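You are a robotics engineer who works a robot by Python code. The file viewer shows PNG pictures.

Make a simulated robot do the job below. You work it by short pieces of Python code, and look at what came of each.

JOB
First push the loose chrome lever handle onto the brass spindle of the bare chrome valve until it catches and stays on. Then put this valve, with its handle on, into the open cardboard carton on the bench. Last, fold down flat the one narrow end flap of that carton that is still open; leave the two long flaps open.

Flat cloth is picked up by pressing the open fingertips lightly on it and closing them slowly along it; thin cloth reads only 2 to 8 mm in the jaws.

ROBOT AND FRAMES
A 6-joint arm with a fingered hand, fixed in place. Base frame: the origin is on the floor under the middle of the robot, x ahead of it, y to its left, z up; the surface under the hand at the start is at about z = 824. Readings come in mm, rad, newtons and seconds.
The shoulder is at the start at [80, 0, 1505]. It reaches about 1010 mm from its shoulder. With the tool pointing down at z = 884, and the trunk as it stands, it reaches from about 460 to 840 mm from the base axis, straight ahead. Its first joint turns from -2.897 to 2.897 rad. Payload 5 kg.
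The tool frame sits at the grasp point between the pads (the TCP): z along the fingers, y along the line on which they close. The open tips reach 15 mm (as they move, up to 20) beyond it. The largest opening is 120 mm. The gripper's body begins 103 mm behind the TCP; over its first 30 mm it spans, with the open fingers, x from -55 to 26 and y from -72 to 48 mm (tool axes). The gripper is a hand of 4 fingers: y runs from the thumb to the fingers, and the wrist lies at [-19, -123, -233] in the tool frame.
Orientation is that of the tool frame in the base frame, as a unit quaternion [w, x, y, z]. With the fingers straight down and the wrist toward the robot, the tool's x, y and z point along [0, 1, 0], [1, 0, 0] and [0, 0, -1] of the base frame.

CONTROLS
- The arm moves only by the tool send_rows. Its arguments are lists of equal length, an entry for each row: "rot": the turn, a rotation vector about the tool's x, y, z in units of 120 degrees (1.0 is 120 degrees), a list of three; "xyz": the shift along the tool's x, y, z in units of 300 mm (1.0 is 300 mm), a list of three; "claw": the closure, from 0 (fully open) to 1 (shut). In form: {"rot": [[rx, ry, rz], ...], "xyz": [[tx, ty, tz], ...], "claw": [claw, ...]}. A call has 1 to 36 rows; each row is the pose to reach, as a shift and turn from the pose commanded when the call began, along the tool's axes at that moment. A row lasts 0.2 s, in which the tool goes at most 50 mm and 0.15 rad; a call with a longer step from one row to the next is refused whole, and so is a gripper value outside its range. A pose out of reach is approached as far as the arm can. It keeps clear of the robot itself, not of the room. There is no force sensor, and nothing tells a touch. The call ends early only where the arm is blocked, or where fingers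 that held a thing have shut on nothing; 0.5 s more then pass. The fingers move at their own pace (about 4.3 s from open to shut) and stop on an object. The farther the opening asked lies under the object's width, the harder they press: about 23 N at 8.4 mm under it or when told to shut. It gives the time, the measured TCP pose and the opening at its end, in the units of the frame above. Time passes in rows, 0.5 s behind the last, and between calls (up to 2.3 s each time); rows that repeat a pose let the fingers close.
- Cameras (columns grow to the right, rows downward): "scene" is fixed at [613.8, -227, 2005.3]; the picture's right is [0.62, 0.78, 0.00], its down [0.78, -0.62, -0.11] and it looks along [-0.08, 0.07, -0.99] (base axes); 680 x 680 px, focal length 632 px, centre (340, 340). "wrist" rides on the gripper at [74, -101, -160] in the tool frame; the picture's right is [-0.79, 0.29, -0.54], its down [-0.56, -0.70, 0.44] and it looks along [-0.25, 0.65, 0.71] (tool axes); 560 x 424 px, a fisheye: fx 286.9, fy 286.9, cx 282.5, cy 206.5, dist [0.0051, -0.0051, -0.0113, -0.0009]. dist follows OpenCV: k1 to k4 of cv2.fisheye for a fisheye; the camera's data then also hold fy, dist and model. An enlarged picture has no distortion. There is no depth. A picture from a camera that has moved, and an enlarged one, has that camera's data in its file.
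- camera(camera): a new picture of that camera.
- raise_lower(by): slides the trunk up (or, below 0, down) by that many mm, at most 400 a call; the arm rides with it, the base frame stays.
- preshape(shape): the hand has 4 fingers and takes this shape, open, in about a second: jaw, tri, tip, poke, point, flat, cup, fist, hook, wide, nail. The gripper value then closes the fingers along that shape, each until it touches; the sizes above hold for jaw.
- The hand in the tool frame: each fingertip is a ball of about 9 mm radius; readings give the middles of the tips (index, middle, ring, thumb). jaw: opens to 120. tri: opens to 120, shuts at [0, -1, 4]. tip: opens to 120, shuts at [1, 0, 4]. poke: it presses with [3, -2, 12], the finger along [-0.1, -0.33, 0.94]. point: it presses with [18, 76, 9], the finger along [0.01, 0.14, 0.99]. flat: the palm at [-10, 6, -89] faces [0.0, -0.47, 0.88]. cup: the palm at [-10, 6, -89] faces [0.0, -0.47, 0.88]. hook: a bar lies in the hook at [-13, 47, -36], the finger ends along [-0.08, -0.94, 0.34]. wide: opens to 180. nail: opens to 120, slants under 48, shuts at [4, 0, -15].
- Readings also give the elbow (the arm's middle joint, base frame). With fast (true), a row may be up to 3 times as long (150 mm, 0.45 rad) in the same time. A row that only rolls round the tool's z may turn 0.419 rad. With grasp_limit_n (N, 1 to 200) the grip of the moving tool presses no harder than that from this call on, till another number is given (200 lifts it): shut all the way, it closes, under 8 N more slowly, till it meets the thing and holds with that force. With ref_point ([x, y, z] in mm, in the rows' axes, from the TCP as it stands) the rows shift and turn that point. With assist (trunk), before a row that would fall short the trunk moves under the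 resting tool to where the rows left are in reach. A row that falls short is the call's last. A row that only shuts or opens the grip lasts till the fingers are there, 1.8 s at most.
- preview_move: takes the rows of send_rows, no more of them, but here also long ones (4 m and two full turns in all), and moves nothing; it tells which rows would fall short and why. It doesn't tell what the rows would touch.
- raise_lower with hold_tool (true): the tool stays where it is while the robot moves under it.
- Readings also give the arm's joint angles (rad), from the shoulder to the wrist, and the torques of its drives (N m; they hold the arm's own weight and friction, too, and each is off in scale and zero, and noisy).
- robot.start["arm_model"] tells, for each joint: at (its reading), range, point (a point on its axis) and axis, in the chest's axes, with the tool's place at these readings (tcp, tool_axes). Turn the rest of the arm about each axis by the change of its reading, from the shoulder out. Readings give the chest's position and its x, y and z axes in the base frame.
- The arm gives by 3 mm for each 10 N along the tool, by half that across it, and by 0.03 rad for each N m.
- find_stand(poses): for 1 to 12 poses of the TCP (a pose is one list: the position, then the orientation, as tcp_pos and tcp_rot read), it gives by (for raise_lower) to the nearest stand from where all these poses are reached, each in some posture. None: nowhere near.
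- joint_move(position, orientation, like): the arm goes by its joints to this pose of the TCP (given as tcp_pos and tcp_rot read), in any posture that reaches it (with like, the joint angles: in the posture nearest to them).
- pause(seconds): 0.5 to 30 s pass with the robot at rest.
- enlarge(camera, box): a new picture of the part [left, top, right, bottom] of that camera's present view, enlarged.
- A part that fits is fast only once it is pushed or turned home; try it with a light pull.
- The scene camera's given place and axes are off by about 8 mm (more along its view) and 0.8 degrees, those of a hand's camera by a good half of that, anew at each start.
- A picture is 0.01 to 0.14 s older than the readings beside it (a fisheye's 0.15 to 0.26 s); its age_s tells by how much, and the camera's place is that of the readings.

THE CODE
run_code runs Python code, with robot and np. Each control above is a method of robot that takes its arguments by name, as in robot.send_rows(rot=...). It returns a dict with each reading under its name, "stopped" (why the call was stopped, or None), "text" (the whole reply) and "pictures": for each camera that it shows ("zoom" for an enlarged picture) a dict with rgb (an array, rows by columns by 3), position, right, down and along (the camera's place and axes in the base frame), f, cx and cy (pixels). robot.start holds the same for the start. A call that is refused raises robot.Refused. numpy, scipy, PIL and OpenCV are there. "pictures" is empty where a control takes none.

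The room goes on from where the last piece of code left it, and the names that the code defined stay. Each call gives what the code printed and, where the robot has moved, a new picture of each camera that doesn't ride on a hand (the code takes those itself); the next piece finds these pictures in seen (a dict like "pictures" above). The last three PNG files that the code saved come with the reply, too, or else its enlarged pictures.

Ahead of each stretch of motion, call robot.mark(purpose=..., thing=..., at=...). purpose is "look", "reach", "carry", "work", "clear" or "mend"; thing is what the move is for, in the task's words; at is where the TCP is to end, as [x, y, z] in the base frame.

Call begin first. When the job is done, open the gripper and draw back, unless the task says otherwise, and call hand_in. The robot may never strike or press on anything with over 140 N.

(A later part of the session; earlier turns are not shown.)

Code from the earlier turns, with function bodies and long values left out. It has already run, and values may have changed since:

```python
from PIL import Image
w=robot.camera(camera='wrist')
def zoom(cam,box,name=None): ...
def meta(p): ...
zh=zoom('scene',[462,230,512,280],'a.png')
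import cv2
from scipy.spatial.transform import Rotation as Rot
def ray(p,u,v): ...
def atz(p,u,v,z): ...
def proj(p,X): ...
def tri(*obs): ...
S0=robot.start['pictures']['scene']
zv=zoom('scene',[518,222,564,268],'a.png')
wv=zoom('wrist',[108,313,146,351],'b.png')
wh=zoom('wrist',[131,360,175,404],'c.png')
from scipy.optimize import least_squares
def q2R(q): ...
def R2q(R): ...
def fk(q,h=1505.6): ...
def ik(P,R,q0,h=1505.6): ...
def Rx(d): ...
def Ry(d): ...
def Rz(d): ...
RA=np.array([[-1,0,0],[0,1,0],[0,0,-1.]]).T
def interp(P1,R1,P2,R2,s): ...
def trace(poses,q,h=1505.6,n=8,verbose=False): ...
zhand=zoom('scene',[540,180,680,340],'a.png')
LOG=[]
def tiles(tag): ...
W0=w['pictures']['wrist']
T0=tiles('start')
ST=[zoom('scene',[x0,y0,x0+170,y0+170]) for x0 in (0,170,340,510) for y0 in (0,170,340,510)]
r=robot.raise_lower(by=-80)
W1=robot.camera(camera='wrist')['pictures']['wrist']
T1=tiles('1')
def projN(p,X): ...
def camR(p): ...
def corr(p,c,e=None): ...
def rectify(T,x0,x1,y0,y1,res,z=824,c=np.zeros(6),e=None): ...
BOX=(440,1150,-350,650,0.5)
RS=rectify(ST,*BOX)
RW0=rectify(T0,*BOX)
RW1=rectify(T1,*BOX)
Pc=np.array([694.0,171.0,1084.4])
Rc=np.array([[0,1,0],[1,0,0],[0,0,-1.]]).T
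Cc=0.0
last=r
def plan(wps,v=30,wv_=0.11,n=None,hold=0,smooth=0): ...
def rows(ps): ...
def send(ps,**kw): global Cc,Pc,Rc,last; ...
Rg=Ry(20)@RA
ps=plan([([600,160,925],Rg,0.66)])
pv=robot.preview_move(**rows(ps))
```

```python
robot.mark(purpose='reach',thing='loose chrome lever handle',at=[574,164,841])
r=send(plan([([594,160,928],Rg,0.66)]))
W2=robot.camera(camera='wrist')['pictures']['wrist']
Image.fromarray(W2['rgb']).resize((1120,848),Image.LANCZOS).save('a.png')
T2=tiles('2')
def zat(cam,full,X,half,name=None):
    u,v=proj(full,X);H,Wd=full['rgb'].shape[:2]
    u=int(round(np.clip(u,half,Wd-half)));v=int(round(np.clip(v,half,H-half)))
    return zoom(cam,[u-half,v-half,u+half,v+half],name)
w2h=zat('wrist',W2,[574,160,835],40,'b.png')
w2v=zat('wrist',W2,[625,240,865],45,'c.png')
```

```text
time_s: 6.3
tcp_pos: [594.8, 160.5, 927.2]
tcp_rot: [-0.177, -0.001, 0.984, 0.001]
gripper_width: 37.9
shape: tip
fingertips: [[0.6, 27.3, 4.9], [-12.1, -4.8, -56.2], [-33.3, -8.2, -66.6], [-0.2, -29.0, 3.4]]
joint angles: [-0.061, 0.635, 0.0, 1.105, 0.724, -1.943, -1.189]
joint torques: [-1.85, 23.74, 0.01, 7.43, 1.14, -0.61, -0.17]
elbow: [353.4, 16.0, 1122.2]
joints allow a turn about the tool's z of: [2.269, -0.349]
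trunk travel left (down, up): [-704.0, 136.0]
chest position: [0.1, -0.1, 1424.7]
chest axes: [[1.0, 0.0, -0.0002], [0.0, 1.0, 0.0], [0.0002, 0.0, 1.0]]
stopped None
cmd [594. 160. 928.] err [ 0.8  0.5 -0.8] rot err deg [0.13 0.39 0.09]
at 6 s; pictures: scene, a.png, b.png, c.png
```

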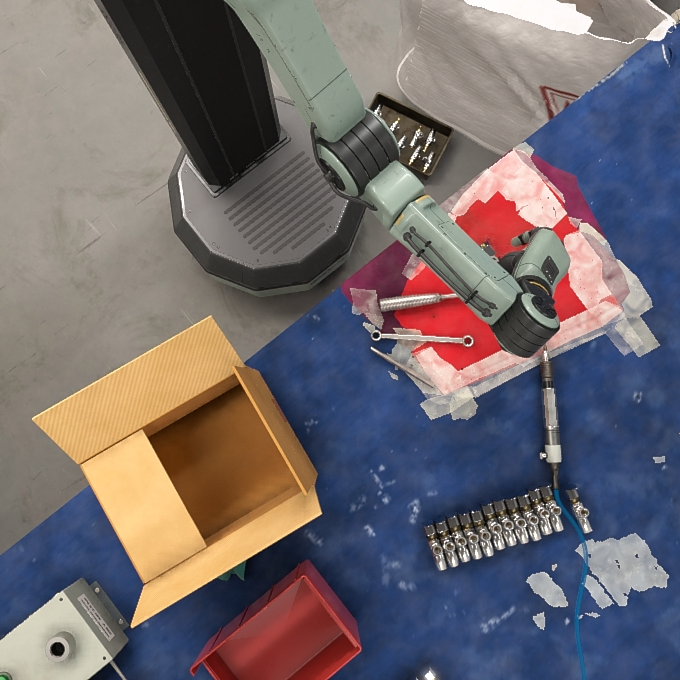

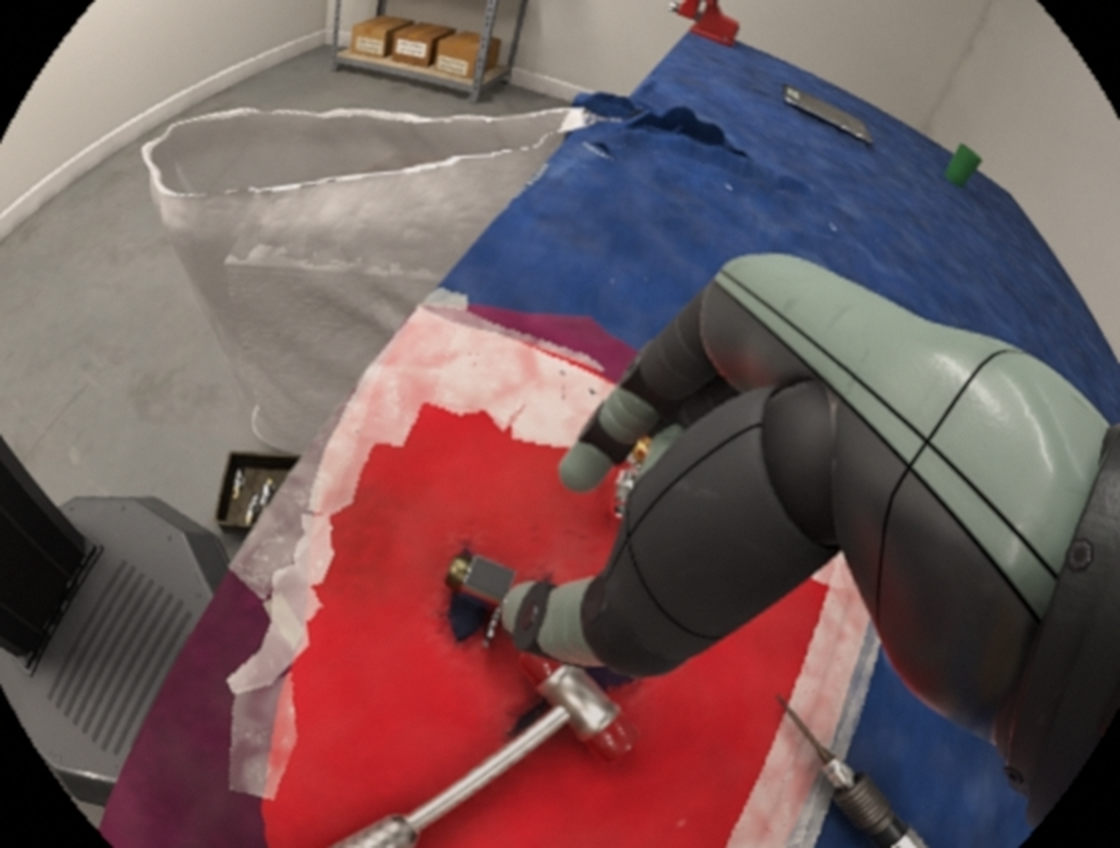

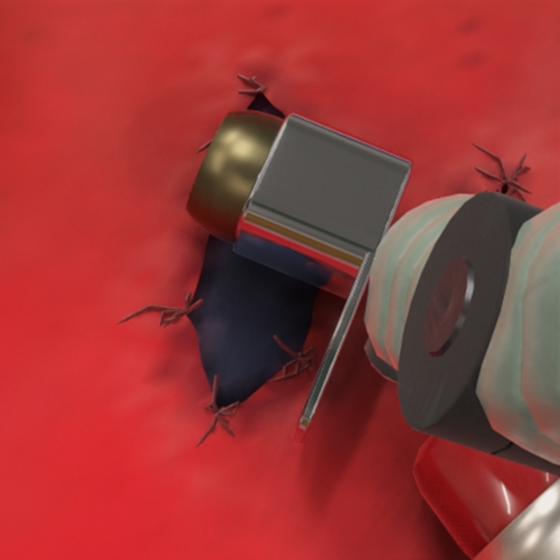

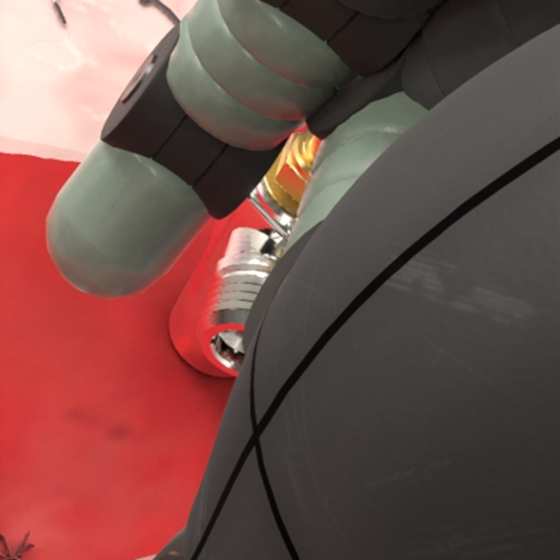

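```python
VIEWS={'S':ST,'0':T0,'1':T1,'2':T2}
cS=np.zeros(6);cW=np.zeros(6);E={k:np.zeros(6) for k in VIEWS};ZT=824.
def feat(im):
    g=im.astype(np.float32)
    g=np.log(g+25)
    return cv2.GaussianBlur(g,(0,0),1.0)-cv2.GaussianBlur(g,(0,0),6)
def cam(k,p=None):
    return corr(p or VIEWS[k][0],cS if k=='S' else cW,E[k])
# objects that stand off the plane (in rectified mm coordinates, generous)
def offplane():
    m=np.zeros(RS.shape[:2],np.uint8)
    def L(a,b,t): cv2.line(m,(a[0]*2,a[1]*2),(b[0]*2,b[1]*2),1,t*2)
    L((300,80),(480,190),55);L((490,165),(465,215),60);L((500,125),(525,125),60);L((575,180),(625,180),60)
    L((255,115),(385,235),45);L((235,130),(282,260),40);L((510,300),(330,560),55);L((90,480),(360,590),140);L((330,560),(270,710),50)
    L((0,0),(0,260),120)
    return m
OFF=offplane()
def matches(pairs,srch=50,hw=24):
    RI={k:rectify(VIEWS[k],*BOX,z=ZT,c=cS if k=='S' else cW,e=E[k]) for k in set(sum(pairs,()))}
    F={k:feat(v) for k,v in RI.items()};M=[]
    for a,b in pairs:
        g=cv2.cvtColor(RI[a],cv2.COLOR_RGB2GRAY)
        valid=cv2.erode(((RI[a].sum(2)>0)&(RI[b].sum(2)>0)).astype(np.uint8),np.ones((2*hw+9,2*hw+9)))*(1-OFF)
        pts=cv2.goodFeaturesToTrack(cv2.GaussianBlur(g,(0,0),1.5),400,0.004,22,mask=valid.astype(np.uint8),blockSize=9)
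        n=0
        if pts is None: continue
        for u,v in pts[:,0].astype(int):
            if min(u,v)<hw+srch or v+hw+srch>=g.shape[0] or u+hw+srch>=g.shape[1]: continue
            res=cv2.matchTemplate(F[b][v-hw-srch:v+hw+srch+1,u-hw-srch:u+hw+srch+1],F[a][v-hw:v+hw+1,u-hw:u+hw+1],cv2.TM_CCOEFF_NORMED)
            _,mx,_,(i,j)=cv2.minMaxLoc(res)
            if mx<0.8 or min(i,j)<1 or max(i,j)>=2*srch: continue
            di=.5*(res[j,i-1]-res[j,i+1])/(res[j,i-1]-2*mx+res[j,i+1]);dj=.5*(res[j-1,i]-res[j+1,i])/(res[j-1,i]-2*mx+res[j+1,i])
            Xa=np.array([BOX[0]+v*BOX[4],BOX[2]+u*BOX[4],ZT]);Xb=Xa+np.array([j+dj-srch,i+di-srch,0])*BOX[4]
            d=[]
            for k,X in ((a,Xa),(b,Xb)):
                c=cam(k);x=camR(c).T@(X-c['position']);d.append(x/np.linalg.norm(x))
            M.append((a,b,d[0],d[1]));n+=1
        print(a,b,n)
    return M
def adjust(M,extra=None):
    global cS,cW,ZT
    ks=[k for k in VIEWS if k!='S']
    G={}
    for a,b,da,db in M: G.setdefault((a,b),[]).append((da,db))
    G={k:np.array(v) for k,v in G.items()}
    def f(x,raw=False):
        C={'S':corr(VIEWS['S'][0],x[:6])}
        for i,k in enumerate(ks): C[k]=corr(VIEWS[k][0],x[6:12],x[13+6*i:19+6*i])
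        out=[]
        for (a,b),D in G.items():
            X=[]
            for k,d in ((a,D[:,0]),(b,D[:,1])):
                dd=d@camR(C[k]).T;o=C[k]['position'];X.append(o+dd*((824+x[12]-o[2])/dd[:,2])[:,None])
            out.append((X[0]-X[1])[:,:2].ravel())
        out=np.concatenate(out)
        if raw: return out
        out=out/0.4; out=np.sign(out)*np.sqrt(np.log1p(out**2))
        pri=[x[:3]/[6,6,10],x[3:6]/0.01,x[6:9]/3.5,x[9:12]/0.006,[x[12]/1.0]]
        for i in range(len(ks)): pri+= [x[13+6*i:16+6*i]/0.3,x[16+6*i:19+6*i]/0.001]
        if extra: pri.append(extra(x,C))
        return np.r_[out,np.concatenate(pri)]
    x0=np.r_[cS,cW,ZT-824,np.concatenate([E[k] for k in ks])]
    s=least_squares(f,x0,x_scale=np.r_[[1]*3,[.002]*3,[1]*3,[.002]*3,1,([.3]*3+[.001]*3)*len(ks)])
    x=s.x;cS=x[:6];cW=x[6:12];ZT=824+x[12]
    for i,k in enumerate(ks): E[k]=x[13+6*i:19+6*i]
    sd=np.sqrt(np.diag(np.linalg.inv(s.jac.T@s.jac)))
    print('cS',cS[:3],np.degrees(cS[3:]),'\ncW',cW[:3],np.degrees(cW[3:]),'sd',sd[6:9],np.degrees(sd[9:12]),'ZT',ZT,sd[12],'med res',np.median(abs(f(x,True))))
    for k in ks: print(k,E[k][:3],np.degrees(E[k][3:]))
pairs=[('S','0'),('S','1'),('S','2'),('0','1'),('0','2'),('1','2')]
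M=matches(pairs);adjust(M)
M=matches(pairs,srch=8);adjust(M)
for n,k in zip('abc','S12'): Image.fromarray(rectify(VIEWS[k],520,680,100,300,0.2,z=ZT,c=cS if k=='S' else cW,e=E[k])).save(n+'.png')
```

```text
S 0 134
S 1 138
S 2 43
0 1 222
0 2 95
1 2 100
cS [ 0.813 -9.176 20.853] [-0.701  0.243  1.327] 
cW [-3.467  1.89   3.795] [-0.54   0.339  0.342] sd [0.562 0.861 0.861] [0.093 0.1   0.142] ZT 824.614676239157 0.9569609175957653 med res 0.20413160111759154
0 [-0.475  0.678  0.243] [ 0.028 -0.053 -0.028]
1 [ 0.472 -0.7   -0.419] [ 0.01  -0.05   0.014]
2 [0.022 0.005 0.136] [-0.101 -0.043  0.032]
S 0 139
S 1 146
S 2 64
0 1 232
0 2 106
1 2 102
cS [-0.132 -9.444 19.168] [-0.67   0.269  1.52 ] 
cW [-2.684  0.729  3.651] [-0.671  0.352  0.519] sd [0.552 0.837 0.856] [0.088 0.097 0.136] ZT 824.5044441541187 0.9567171692366422 med res 0.1858142245482881
0 [-0.451  0.683  0.282] [ 0.014 -0.055 -0.021]
1 [ 0.444 -0.715 -0.495] [ 0.004 -0.049  0.022]
2 [0.028 0.016 0.182] [-0.112 -0.021  0.014]
at 6 s; pictures: a.png, b.png, c.png
```

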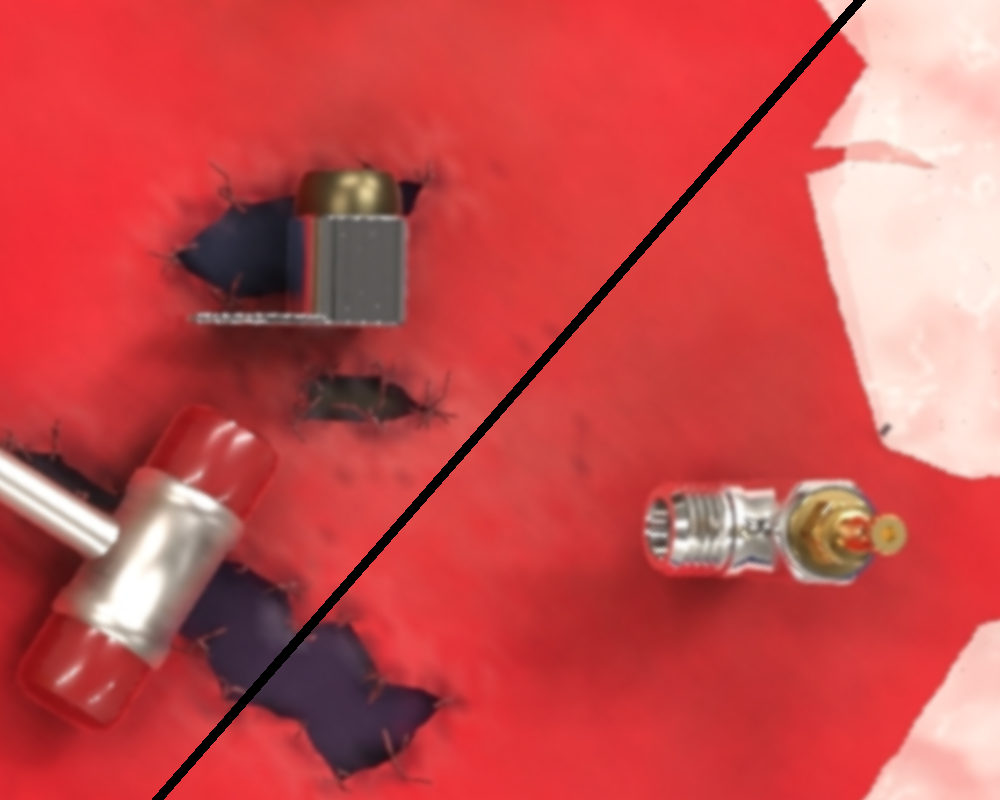

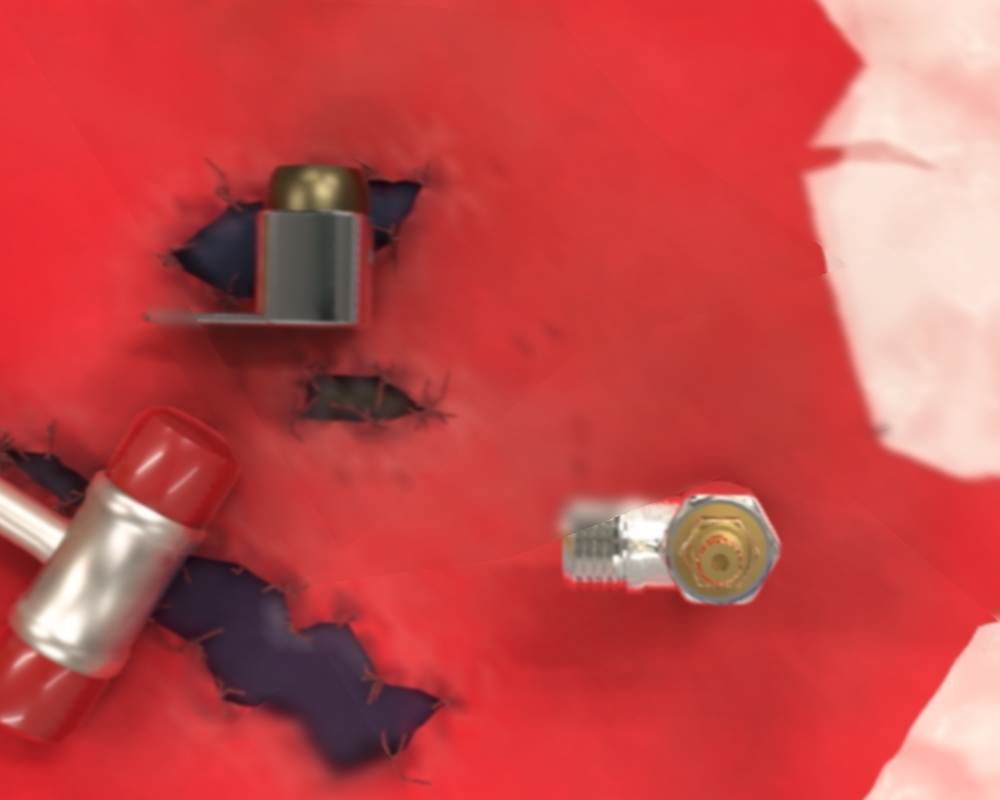

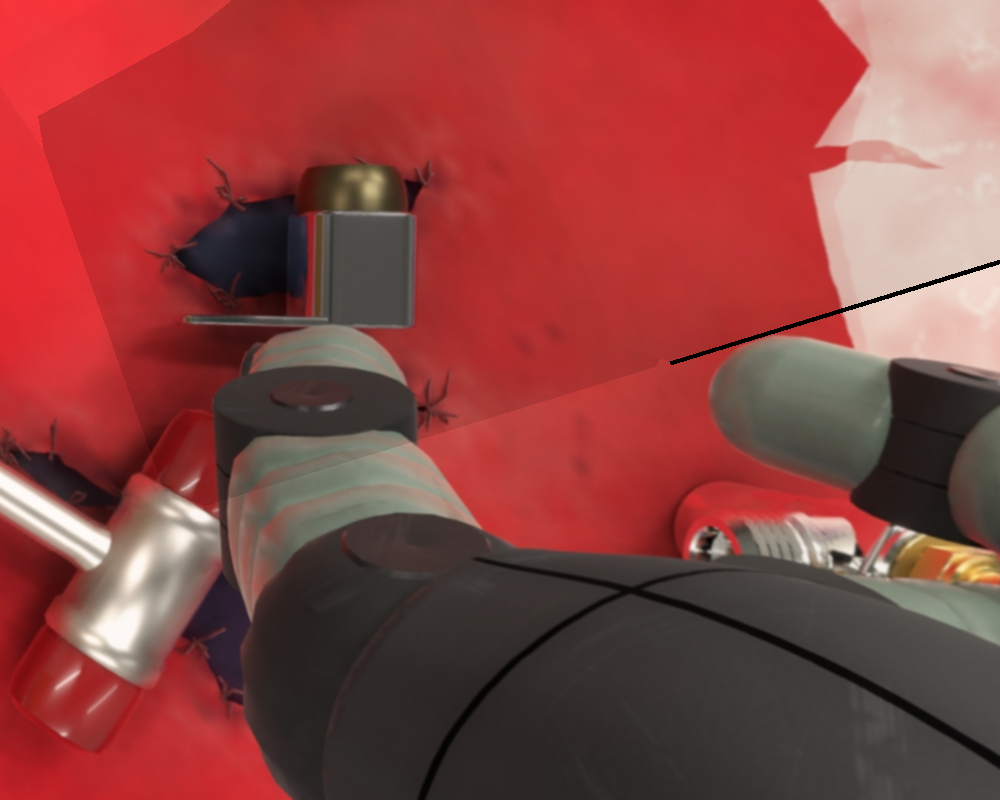

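```python
from PIL import ImageDraw
print('spindle',tri((cam('S',zv),472,231),(cam('0',wv),242,224)))
print('handle corner top', tri((cam('S',zh),462,316),(cam('0',wh),283,169),(cam('2',w2h),409,164)))
print('handle corner bottom', tri((cam('S',zh),368,203),(cam('0',wh),214,295),(cam('2',w2h),290,118)))
print('lever tip', tri((cam('S',zh),224,507),(cam('0',wh),465,242),(cam('2',w2h),304,422)))
def circle(c,ax,r,n=48):
    ax=np.array(ax,float);ax/=np.linalg.norm(ax);a=np.cross(ax,[.3,.5,.8]);a/=np.linalg.norm(a);b=np.cross(ax,a)
    t=np.linspace(0,2*np.pi,n+1);return np.array(c)+r*(np.outer(np.cos(t),a)+np.outer(np.sin(t),b))
def overlay(p,lines,name,sc=2):
    im=Image.fromarray(p['rgb']);im=im.resize((int(im.width*sc),int(im.height*sc)),Image.LANCZOS);d=ImageDraw.Draw(im)
    for L,col in lines:
        d.line([tuple(proj(p,X)*sc) for X in L],fill=col,width=1)
    if name: im.save(name)
    return im
def tipsW(r):
    return np.array(r['tcp_pos'])+np.array(r['fingertips'])@q2R(r['tcp_rot']).T
def tiplines(p,r): return [(circle(t,t-p['position'],9),'yellow') for t in tipsW(r)[[0,3]]]
# handle frame: origin centre of cup mouth, z up along the axis, x along the lever
HP=dict(a=10.5,b=10.5,z0=9.0,z1=30.5,rc=8.2,lv=32.5,n=5)
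def hlines(P,R,hp=None,col='lime'):
    hp=hp or HP
    t=np.linspace(0,2*np.pi,65);e=2/hp['n']
    sq=np.c_[hp['a']*np.sign(np.cos(t))*abs(np.cos(t))**e,hp['b']*np.sign(np.sin(t))*abs(np.sin(t))**e]
    Ls=[np.c_[sq,np.full(65,hp['z0'])],np.c_[sq,np.full(65,hp['z1'])],circle([0,0,0],[0,0,1],hp['rc']),np.array([[0,0,0],[0,0,hp['z1']],[hp['lv'],0,hp['z1']]])]
    return [(L@R.T+P,col) for L in Ls]
RH=np.array([[0,-1,0],[0,0,-1],[1,0,0.]]).T;print(np.linalg.det(RH))
PH=np.array([554.3,165.4,835.0])
p=cam('2',w2h);overlay(p,hlines(PH,RH)+tiplines(p,last),'a.png')
p=cam('2',w2v);overlay(p,tiplines(p,last),'b.png')
p=cam('0',wh);overlay(p,hlines(PH,RH),'c.png');
```

```text
spindle (array([625.4, 244.4, 902.5]), [0.1, 0.1])
handle corner top (array([584.6, 174.3, 842.3]), [0.1, 0.2, 0.2])
handle corner bottom (array([564.4, 174.3, 842.8]), [0.4, 0.2, 0.3])
lever tip (array([583.8, 133.5, 838.6]), [0.1, 0.4, 0.4])
1.0
at 6 s; pictures: a.png, b.png, c.png
```

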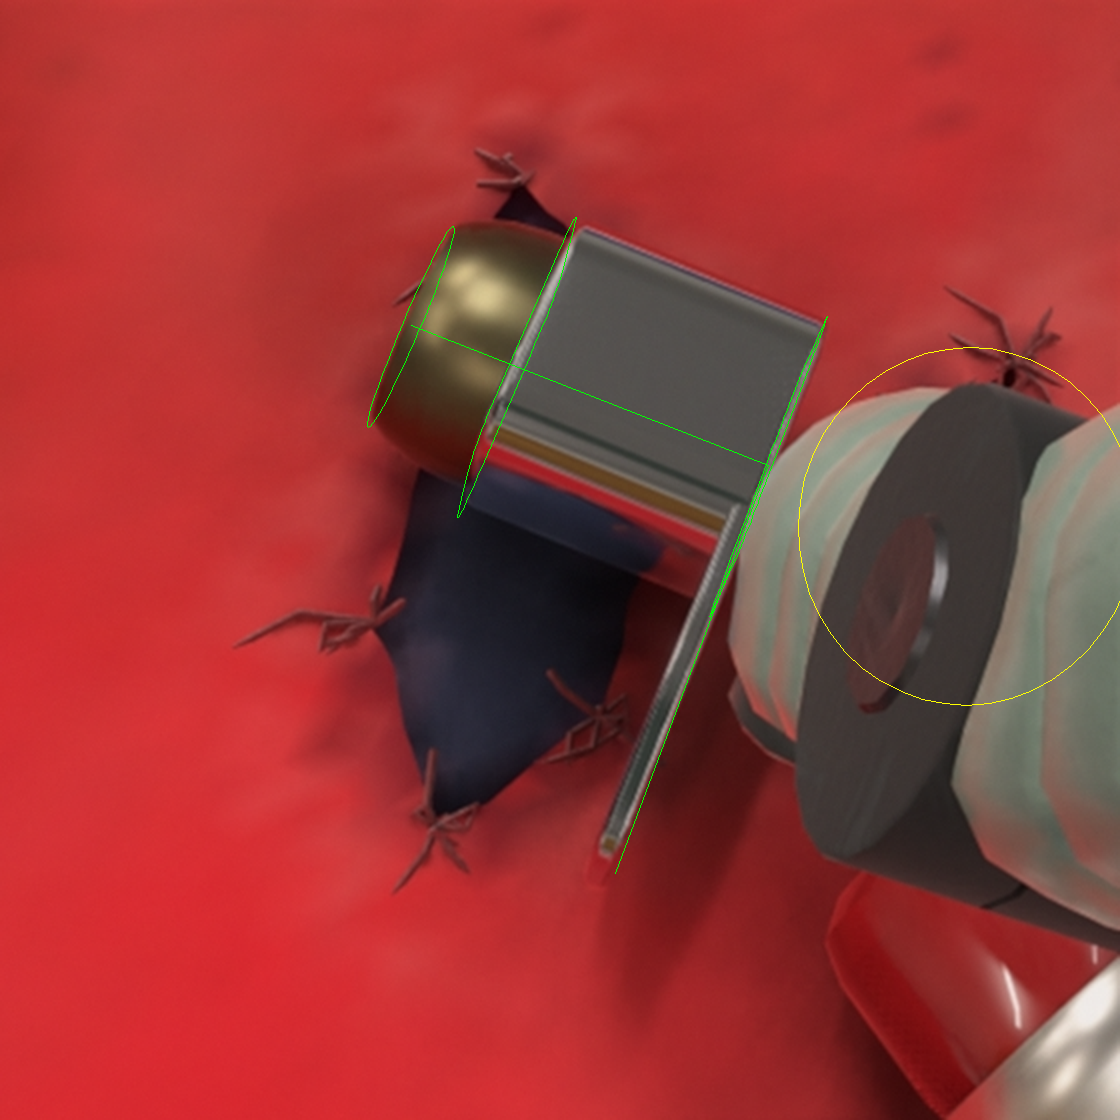

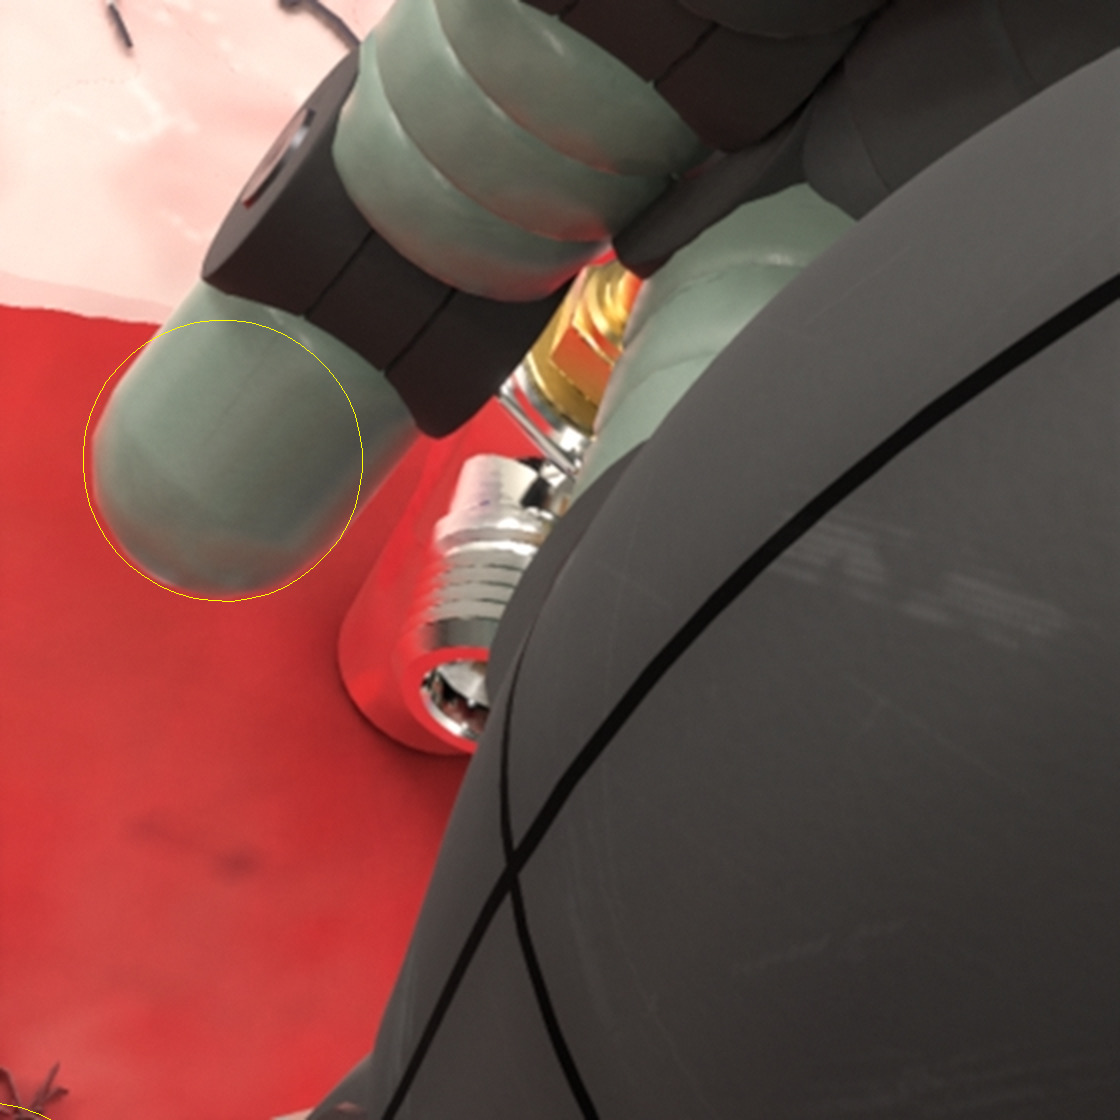

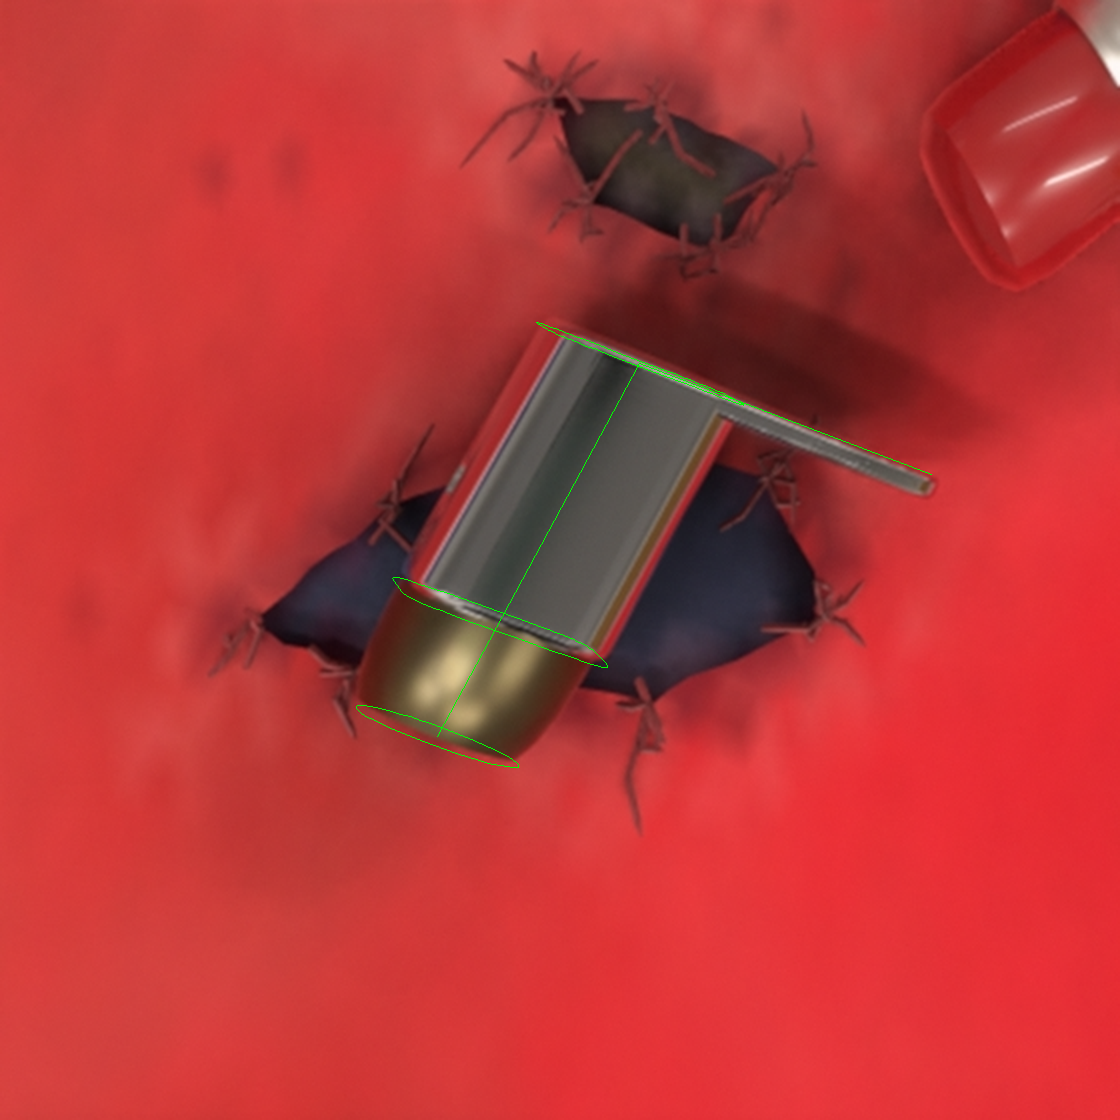

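```python
def toolray(p,u,v,r):
    o,d=ray(p,u,v);R=q2R(r['tcp_rot']);return R.T@(o-np.array(r['tcp_pos'])),R.T@d
def atx(od,x): o,d=od; return (o+d*(x-o[0])/d[0]).round(1)
st=robot.start
a=toolray(cam('S',zhand),250,198,st)
uv=proj(W0,[731,25,824]);b=toolray(cam('0',W0),*uv,st)
print('thumb IP -x cap',[atx(a,x) for x in (-14,-10,-6,-2)])
print('thumb IP +x cap',[atx(b,x) for x in (8,12,16,20)])
b=toolray(cam('2',w2h),450,305,last);print('now +x cap',[atx(b,x) for x in (8,12,16,20)])
S2=seen['scene']
s2=zat('scene',cam('S',S2),[600,180,950],55)
p=cam('S',s2);overlay(p,tiplines(p,last),'a.png',1.5)
w2a=zoom('wrist',[230,120,430,350],'b.png')
```

```text
thumb IP -x cap [array([-14. , -61.6, -32.5]), array([-10. , -61.3, -24.1]), array([ -6. , -61. , -15.7]), array([ -2. , -60.8,  -7.4])]
thumb IP +x cap [array([  8. , -59.9,  -3.7]), array([ 12. , -62.3, -12.7]), array([ 16. , -64.7, -21.7]), array([ 20. , -67.1, -30.7])]
now +x cap [array([  8. , -40.2,  -9.8]), array([ 12. , -43.7, -18.6]), array([ 16. , -47.2, -27.3]), array([ 20. , -50.7, -36.1])]
at 6 s; pictures: a.png, b.png
```

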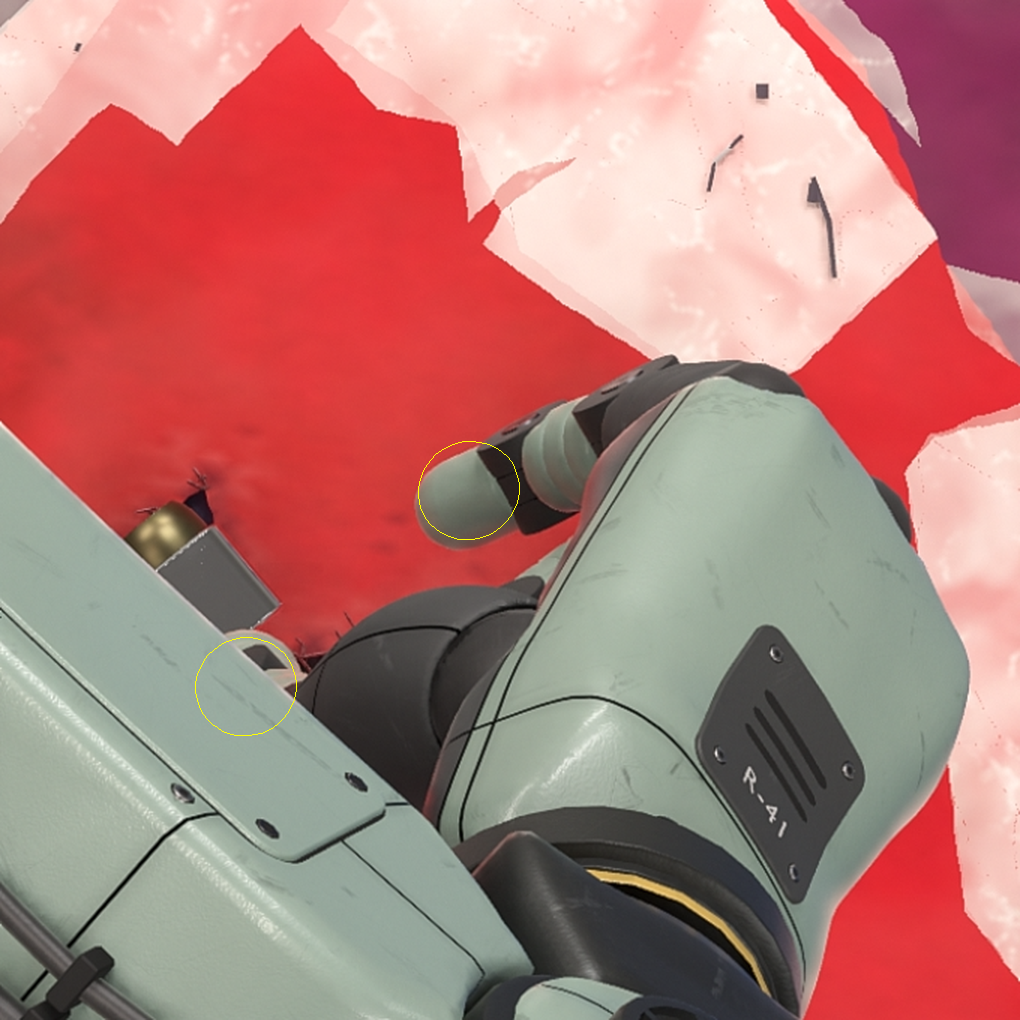

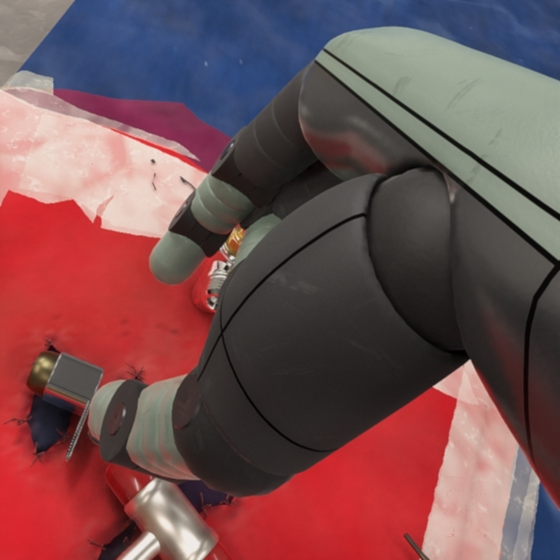

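```python
k=680/150;pb=dict(meta(S0));pb.update(f=632.5*k,cx=(340-530)*k,cy=(340-180)*k)
r1={'tcp_pos':[694.0,171.2,1084.4],'tcp_rot':[0.001,0.707,0.707,0.0]}
for nm,uv in dict(PIP=(235,553),PIPback=(258,590),proxback=(335,560),palmcorner=(380,555),DIP=(185,465)).items():
    a=toolray(cam('S',pb),*uv,r1);print(nm,[atx(a,x) for x in (-40,-47,-55)])
print('outlet end', tri((cam('S',zv),196,450),(cam('0',wv),388,313),(cam('2',w2v),235,349)))
r2=last
TIPOBS=[('S',s2,462/1.5,502/1.5,'2',r2),('2',w2v,225/2,463/2,'2',r2)]
def extra(x,C):
    ks=[k for k in VIEWS if k!='S'];out=[]
    for k,p,u,v,kk,rr in TIPOBS:
        i=ks.index(kk);e=x[13+6*i:19+6*i];o=VIEWS[kk][0]['position']
        X=o+e[:3]+Rot.from_rotvec(e[3:]).apply(tipsW(rr)[0]-o)
        q=dict(C[k]);q.update(f=p['f'],cx=p['cx'],cy=p['cy'])
        o,d=ray(q,u,v);out+=list(np.cross(X-o,d)/0.25)
    return np.array(out)
adjust(M,extra)
print('spindle',tri((cam('S',zv),472,231),(cam('0',wv),242,224)))
print('handle corner top', tri((cam('S',zh),462,316),(cam('0',wh),283,169),(cam('2',w2h),409,164)))
print('handle corner bottom', tri((cam('S',zh),368,203),(cam('0',wh),214,295),(cam('2',w2h),290,118)))
print(proj(cam('S',s2),tipsW(r2)[0])*1.5,proj(cam('2',w2v),tipsW(r2)[0])*2)
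```

```text
PIP [array([-40. ,  25.7, -19.3]), array([-47. ,  23.4, -36.9]), array([-55. ,  20.8, -56.9])]
PIPback [array([-40. ,  39.7, -13.6]), array([-47. ,  37.2, -31.2]), array([-55. ,  34.3, -51.4])]
proxback [array([-40. ,  39.2, -72.2]), array([-47. ,  36.7, -88.7]), array([ -55. ,   33.8, -107.5])]
palmcorner [array([-40. ,  42.4, -97.6]), array([ -47. ,   39.8, -113.6]), array([ -55. ,   36.9, -131.8])]
DIP [array([-40. ,  -6.5, -35.5]), array([-47. ,  -8.1, -52.7]), array([-55. , -10. , -72.4])]
outlet end (array([624.2, 216.7, 863.6]), [0.6, 0.9, 1.4])
cS [  1.007 -11.861  17.995] [-0.789  0.229  1.52 ] 
cW [-2.818  0.335  3.688] [-0.62   0.362  0.512] sd [0.302 0.352 0.567] [0.08  0.085 0.124] ZT 824.4339915116398 0.5998259005237834 med res 0.19005131658911978
0 [-0.647  0.772  0.422] [ 0.014 -0.033 -0.036]
1 [ 0.275 -0.626 -0.407] [ 0.004 -0.028  0.008]
2 [ 0.394 -0.167 -0.041] [-0.119 -0.054 -0.001]
spindle (array([625.6, 244.8, 902.8]), [0.1, 0.1])
handle corner top (array([584.9, 174.7, 842.2]), [0.0, 0.2, 0.2])
handle corner bottom (array([564.6, 174.7, 842.7]), [0.5, 0.1, 0.3])
[465.822 492.169] [218.656 462.15 ]
at 6 s; pictures: none, as the robot has not moved
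```

```python
r=send(plan([([571,166,872],Rg,0.66),([570.3,166.1,851],Rg,0.66)],v=20,smooth=0.7))
def shot(k):
    Wk=robot.camera(camera='wrist')['pictures']['wrist'];VIEWS[k]=tiles(k);E[k]=np.zeros(6);return Wk
W3=shot('3');r3=last
M3=matches([('1','3'),('2','3'),('S','3')],srch=10);M+=M3;adjust(M,extra)
w3h=zat('wrist',W3,[572,163,838],45)
PH=np.array([554.8,165.6,834.7]);HP=dict(a=10.3,b=10.3,z0=9.0,z1=30.2,rc=8.2,lv=32.5,n=4.3)
p=cam('3',w3h);overlay(p,hlines(PH,RH)+tiplines(p,last),'a.png');print(tipsW(last))
```

```text
time_s: 8.0
tcp_pos: [571.1, 165.9, 851.1]
tcp_rot: [-0.177, -0.001, 0.984, 0.001]
gripper_width: 38.9
shape: tip
fingertips: [[0.4, 29.6, 4.6], [-13.1, -4.0, -55.4], [-33.1, -8.0, -64.9], [0.4, -29.9, 4.1]]
joint angles: [-0.073, 0.567, 0.0, 1.004, 0.691, -1.805, -1.295]
joint torques: [-1.71, 22.35, 0.07, 7.42, 1.16, -0.69, 0.04]
elbow: [328.6, 18.2, 1102.2]
joints allow a turn about the tool's z of: [2.793, -0.524]
trunk travel left (down, up): [-704.0, 136.0]
chest position: [-0.0, -0.1, 1424.7]
chest axes: [[1.0, 0.0, -0.0001], [0.0, 1.0, 0.0], [0.0001, 0.0, 1.0]]
stopped None
cmd [570.3 166.1 851. ] err [ 0.8 -0.2  0.1] rot err deg [0.13 0.39 0.09]
1 3 69
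2 3 66
S 3 55
cS [ -0.658 -11.066  12.228] [-0.799  0.204  1.375] 
cW [-2.477  0.395  1.858] [-0.543  0.287  0.434] sd [0.275 0.297 0.482] [0.064 0.076 0.109] ZT 823.3935982243872 0.5024521646059168 med res 0.20377511212151944
0 [-0.673  0.756  0.716] [-0.011 -0.033 -0.016]
1 [ 0.267 -0.651 -0.536] [-0.02  -0.025  0.027]
2 [-0.435  0.053 -0.855] [-0.176 -0.025  0.033]
3 [ 0.865 -0.174  0.738] [ 0.054  0.005 -0.078]
[[569.074 195.506 846.997]
 [602.691 161.841 898.453]
 [624.754 157.872 900.378]
 [569.345 136.006 847.327]]
at 8 s; pictures: scene, a.png
```

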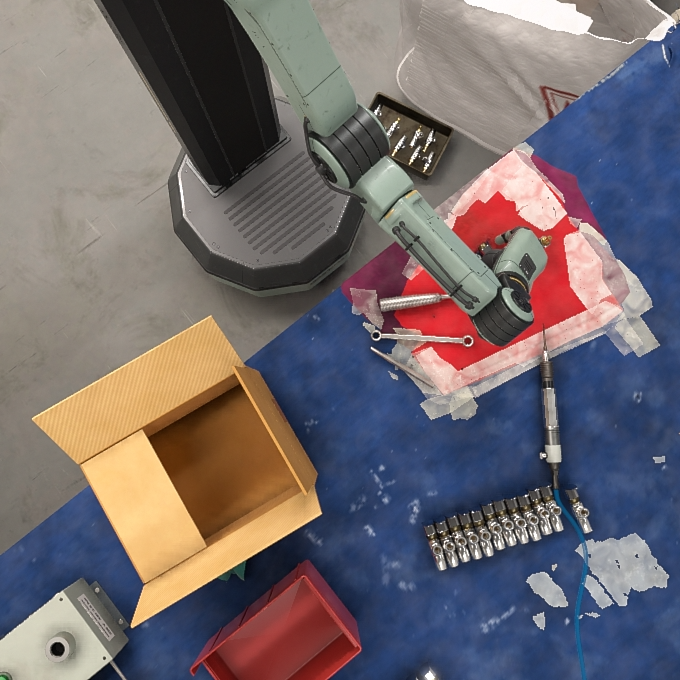

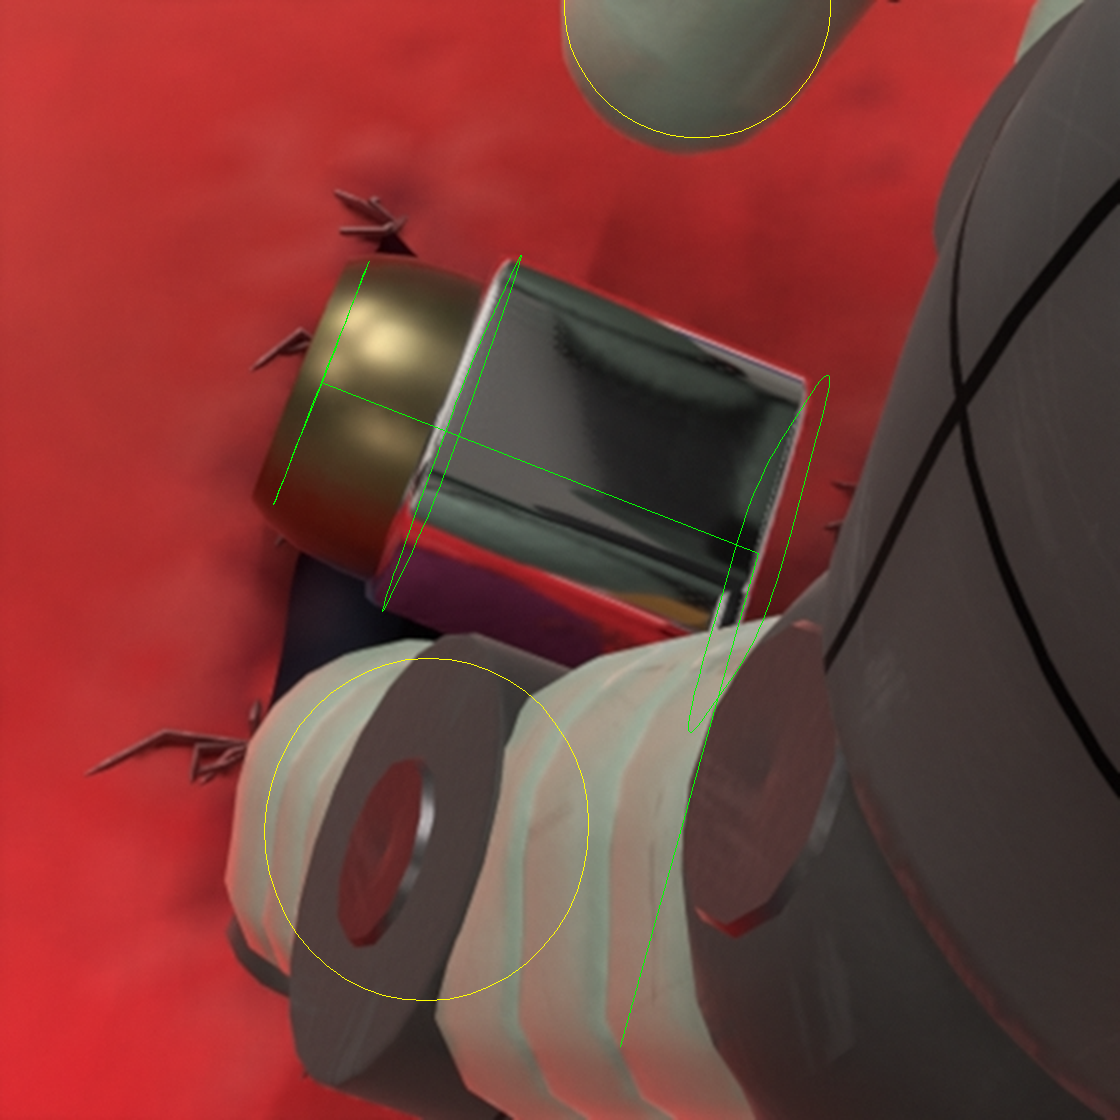

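```python
def adjust(M,extra=None,sp=0.5,sr=0.0007,quiet=False):
    global cS,cW,ZT
    ks=[k for k in VIEWS if k!='S']
    G={}
    for a,b,da,db in M: G.setdefault((a,b),[]).append((da,db))
    G={k:np.array(v) for k,v in G.items()}
    def f(x,raw=False):
        C={'S':corr(VIEWS['S'][0],x[:6])}
        for i,k in enumerate(ks): C[k]=corr(VIEWS[k][0],x[6:12],x[13+6*i:19+6*i])
        out=[];RAW=[]
        for (a,b),D in G.items():
            X=[];T=[];Dn=[]
            for k,d in ((a,D[:,0]),(b,D[:,1])):
                dd=d@camR(C[k]).T;o=C[k]['position'];X.append(o+dd*((824+x[12]-o[2])/dd[:,2])[:,None]);T.append(dd[:,:2]/dd[:,2:])
            dX=(X[0]-X[1])[:,:2];par=T[0]-T[1];n=np.linalg.norm(par,axis=1)+1e-9;u=par/n[:,None]
            al=(dX*u).sum(1);pe=dX[:,0]*u[:,1]-dX[:,1]*u[:,0]
            out+=[al/np.sqrt(.3**2+(1.0*n)**2),pe/.3]
            RAW.append((a,b,X[0],-al/n,n,pe))
        if raw: return RAW
        out=np.concatenate(out); out=np.sign(out)*np.sqrt(np.log1p(out**2))
        pri=[x[:3]/[6,6,10],x[3:6]/0.01,x[6:9]/3.5,x[9:12]/0.006,[x[12]/1.0]]
        for i in range(len(ks)): pri+= [x[13+6*i:16+6*i]/sp,x[16+6*i:19+6*i]/sr]
        if extra: pri.append(extra(x,C))
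        return np.r_[out,np.concatenate(pri)]
    x0=np.r_[cS,cW,ZT-824,np.concatenate([E[k] for k in ks])]
    s=least_squares(f,x0,x_scale=np.r_[[1]*3,[.002]*3,[1]*3,[.002]*3,1,([.3]*3+[.001]*3)*len(ks)])
    x=s.x;cS=x[:6];cW=x[6:12];ZT=824+x[12]
    for i,k in enumerate(ks): E[k]=x[13+6*i:19+6*i]
    sd=np.sqrt(np.diag(np.linalg.inv(s.jac.T@s.jac)))
    print('cS',cS[:3],np.degrees(cS[3:]),'\ncW',cW[:3],np.degrees(cW[3:]),'sd',sd[6:9],np.degrees(sd[9:12]),'ZT',round(ZT,2),round(sd[12],2))
    for k in ks: print(k,E[k][:3],np.degrees(E[k][3:]))
    return f(x,True)
pairs=[('S','0'),('S','1'),('S','2'),('0','1'),('0','2'),('1','2'),('1','3'),('2','3'),('S','3'),('0','3')]
M=matches(pairs,srch=8)
RAW=adjust(M,extra)
im=Image.fromarray(rectify(VIEWS['1'],*BOX,z=ZT,c=cW,e=E['1']));d=ImageDraw.Draw(im)
for a,b,X,dz,n,pe in RAW:
    print(a,b,np.median(abs(pe)).round(2),np.median(abs(dz*n)).round(2))
    if (a,b) in (('1','3'),('1','2'),('S','1')):
        for x,z,nn in zip(X,dz,n):
            if nn>.3: d.text(((x[1]-BOX[2])*2,(x[0]-BOX[0])*2),'%.1f'%z,fill='yellow' if a=='S' else 'lime',font_size=14)
im.crop((400,0,1600,1100)).save('a.png')
def tipsE(r,k):
    e=E[k];o=VIEWS[k][0]['position'];return o+e[:3]+Rot.from_rotvec(e[3:]).apply(tipsW(r)-o)
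print('spindle',tri((cam('S',zv),472,231),(cam('0',wv),242,224)))
print('handle corner top', tri((cam('S',zh),462,316),(cam('0',wh),283,169),(cam('2',w2h),409,164)))
print('handle corner bottom', tri((cam('S',zh),368,203),(cam('0',wh),214,295),(cam('2',w2h),290,118)))
print(tipsE(r3,'3'))
```

```text
S 0 144
S 1 149
S 2 61
0 1 227
0 2 103
1 2 105
1 3 89
2 3 95
S 3 59
0 3 77
cS [ -4.855 -13.144  11.928] [-0.81   0.361  1.751] 
cW [-2.706 -0.303  2.685] [-0.732  0.425  0.713] sd [0.284 0.302 0.601] [0.059 0.074 0.099] ZT 822.43 0.62
0 [-1.06   0.743  0.818] [-0.02  -0.039 -0.033]
1 [-0.072 -0.651 -0.57 ] [-0.029 -0.027  0.011]
2 [-0.017  0.036 -1.043] [-0.136  0.025  0.042]
3 [ 1.244 -0.16   1.208] [ 0.055 -0.004 -0.032]
S 0 0.1 0.45
S 1 0.1 0.5
S 2 0.12 0.35
0 1 0.05 0.1
0 2 0.16 0.66
1 2 0.15 0.58
1 3 0.24 0.82
2 3 0.08 0.29
S 3 0.15 0.42
0 3 0.27 0.79
spindle (array([625.2, 245.3, 901.5]), [0.1, 0.1])
handle corner top (array([584. , 174.9, 840.5]), [0.1, 0.1, 0.1])
handle corner bottom (array([563.6, 175. , 841. ]), [0.4, 0.2, 0.2])
[[570.406 195.511 848.329]
 [604.    161.778 899.756]
 [626.061 157.795 901.679]
 [570.642 136.01  848.603]]
at 8 s; pictures: a.png
```

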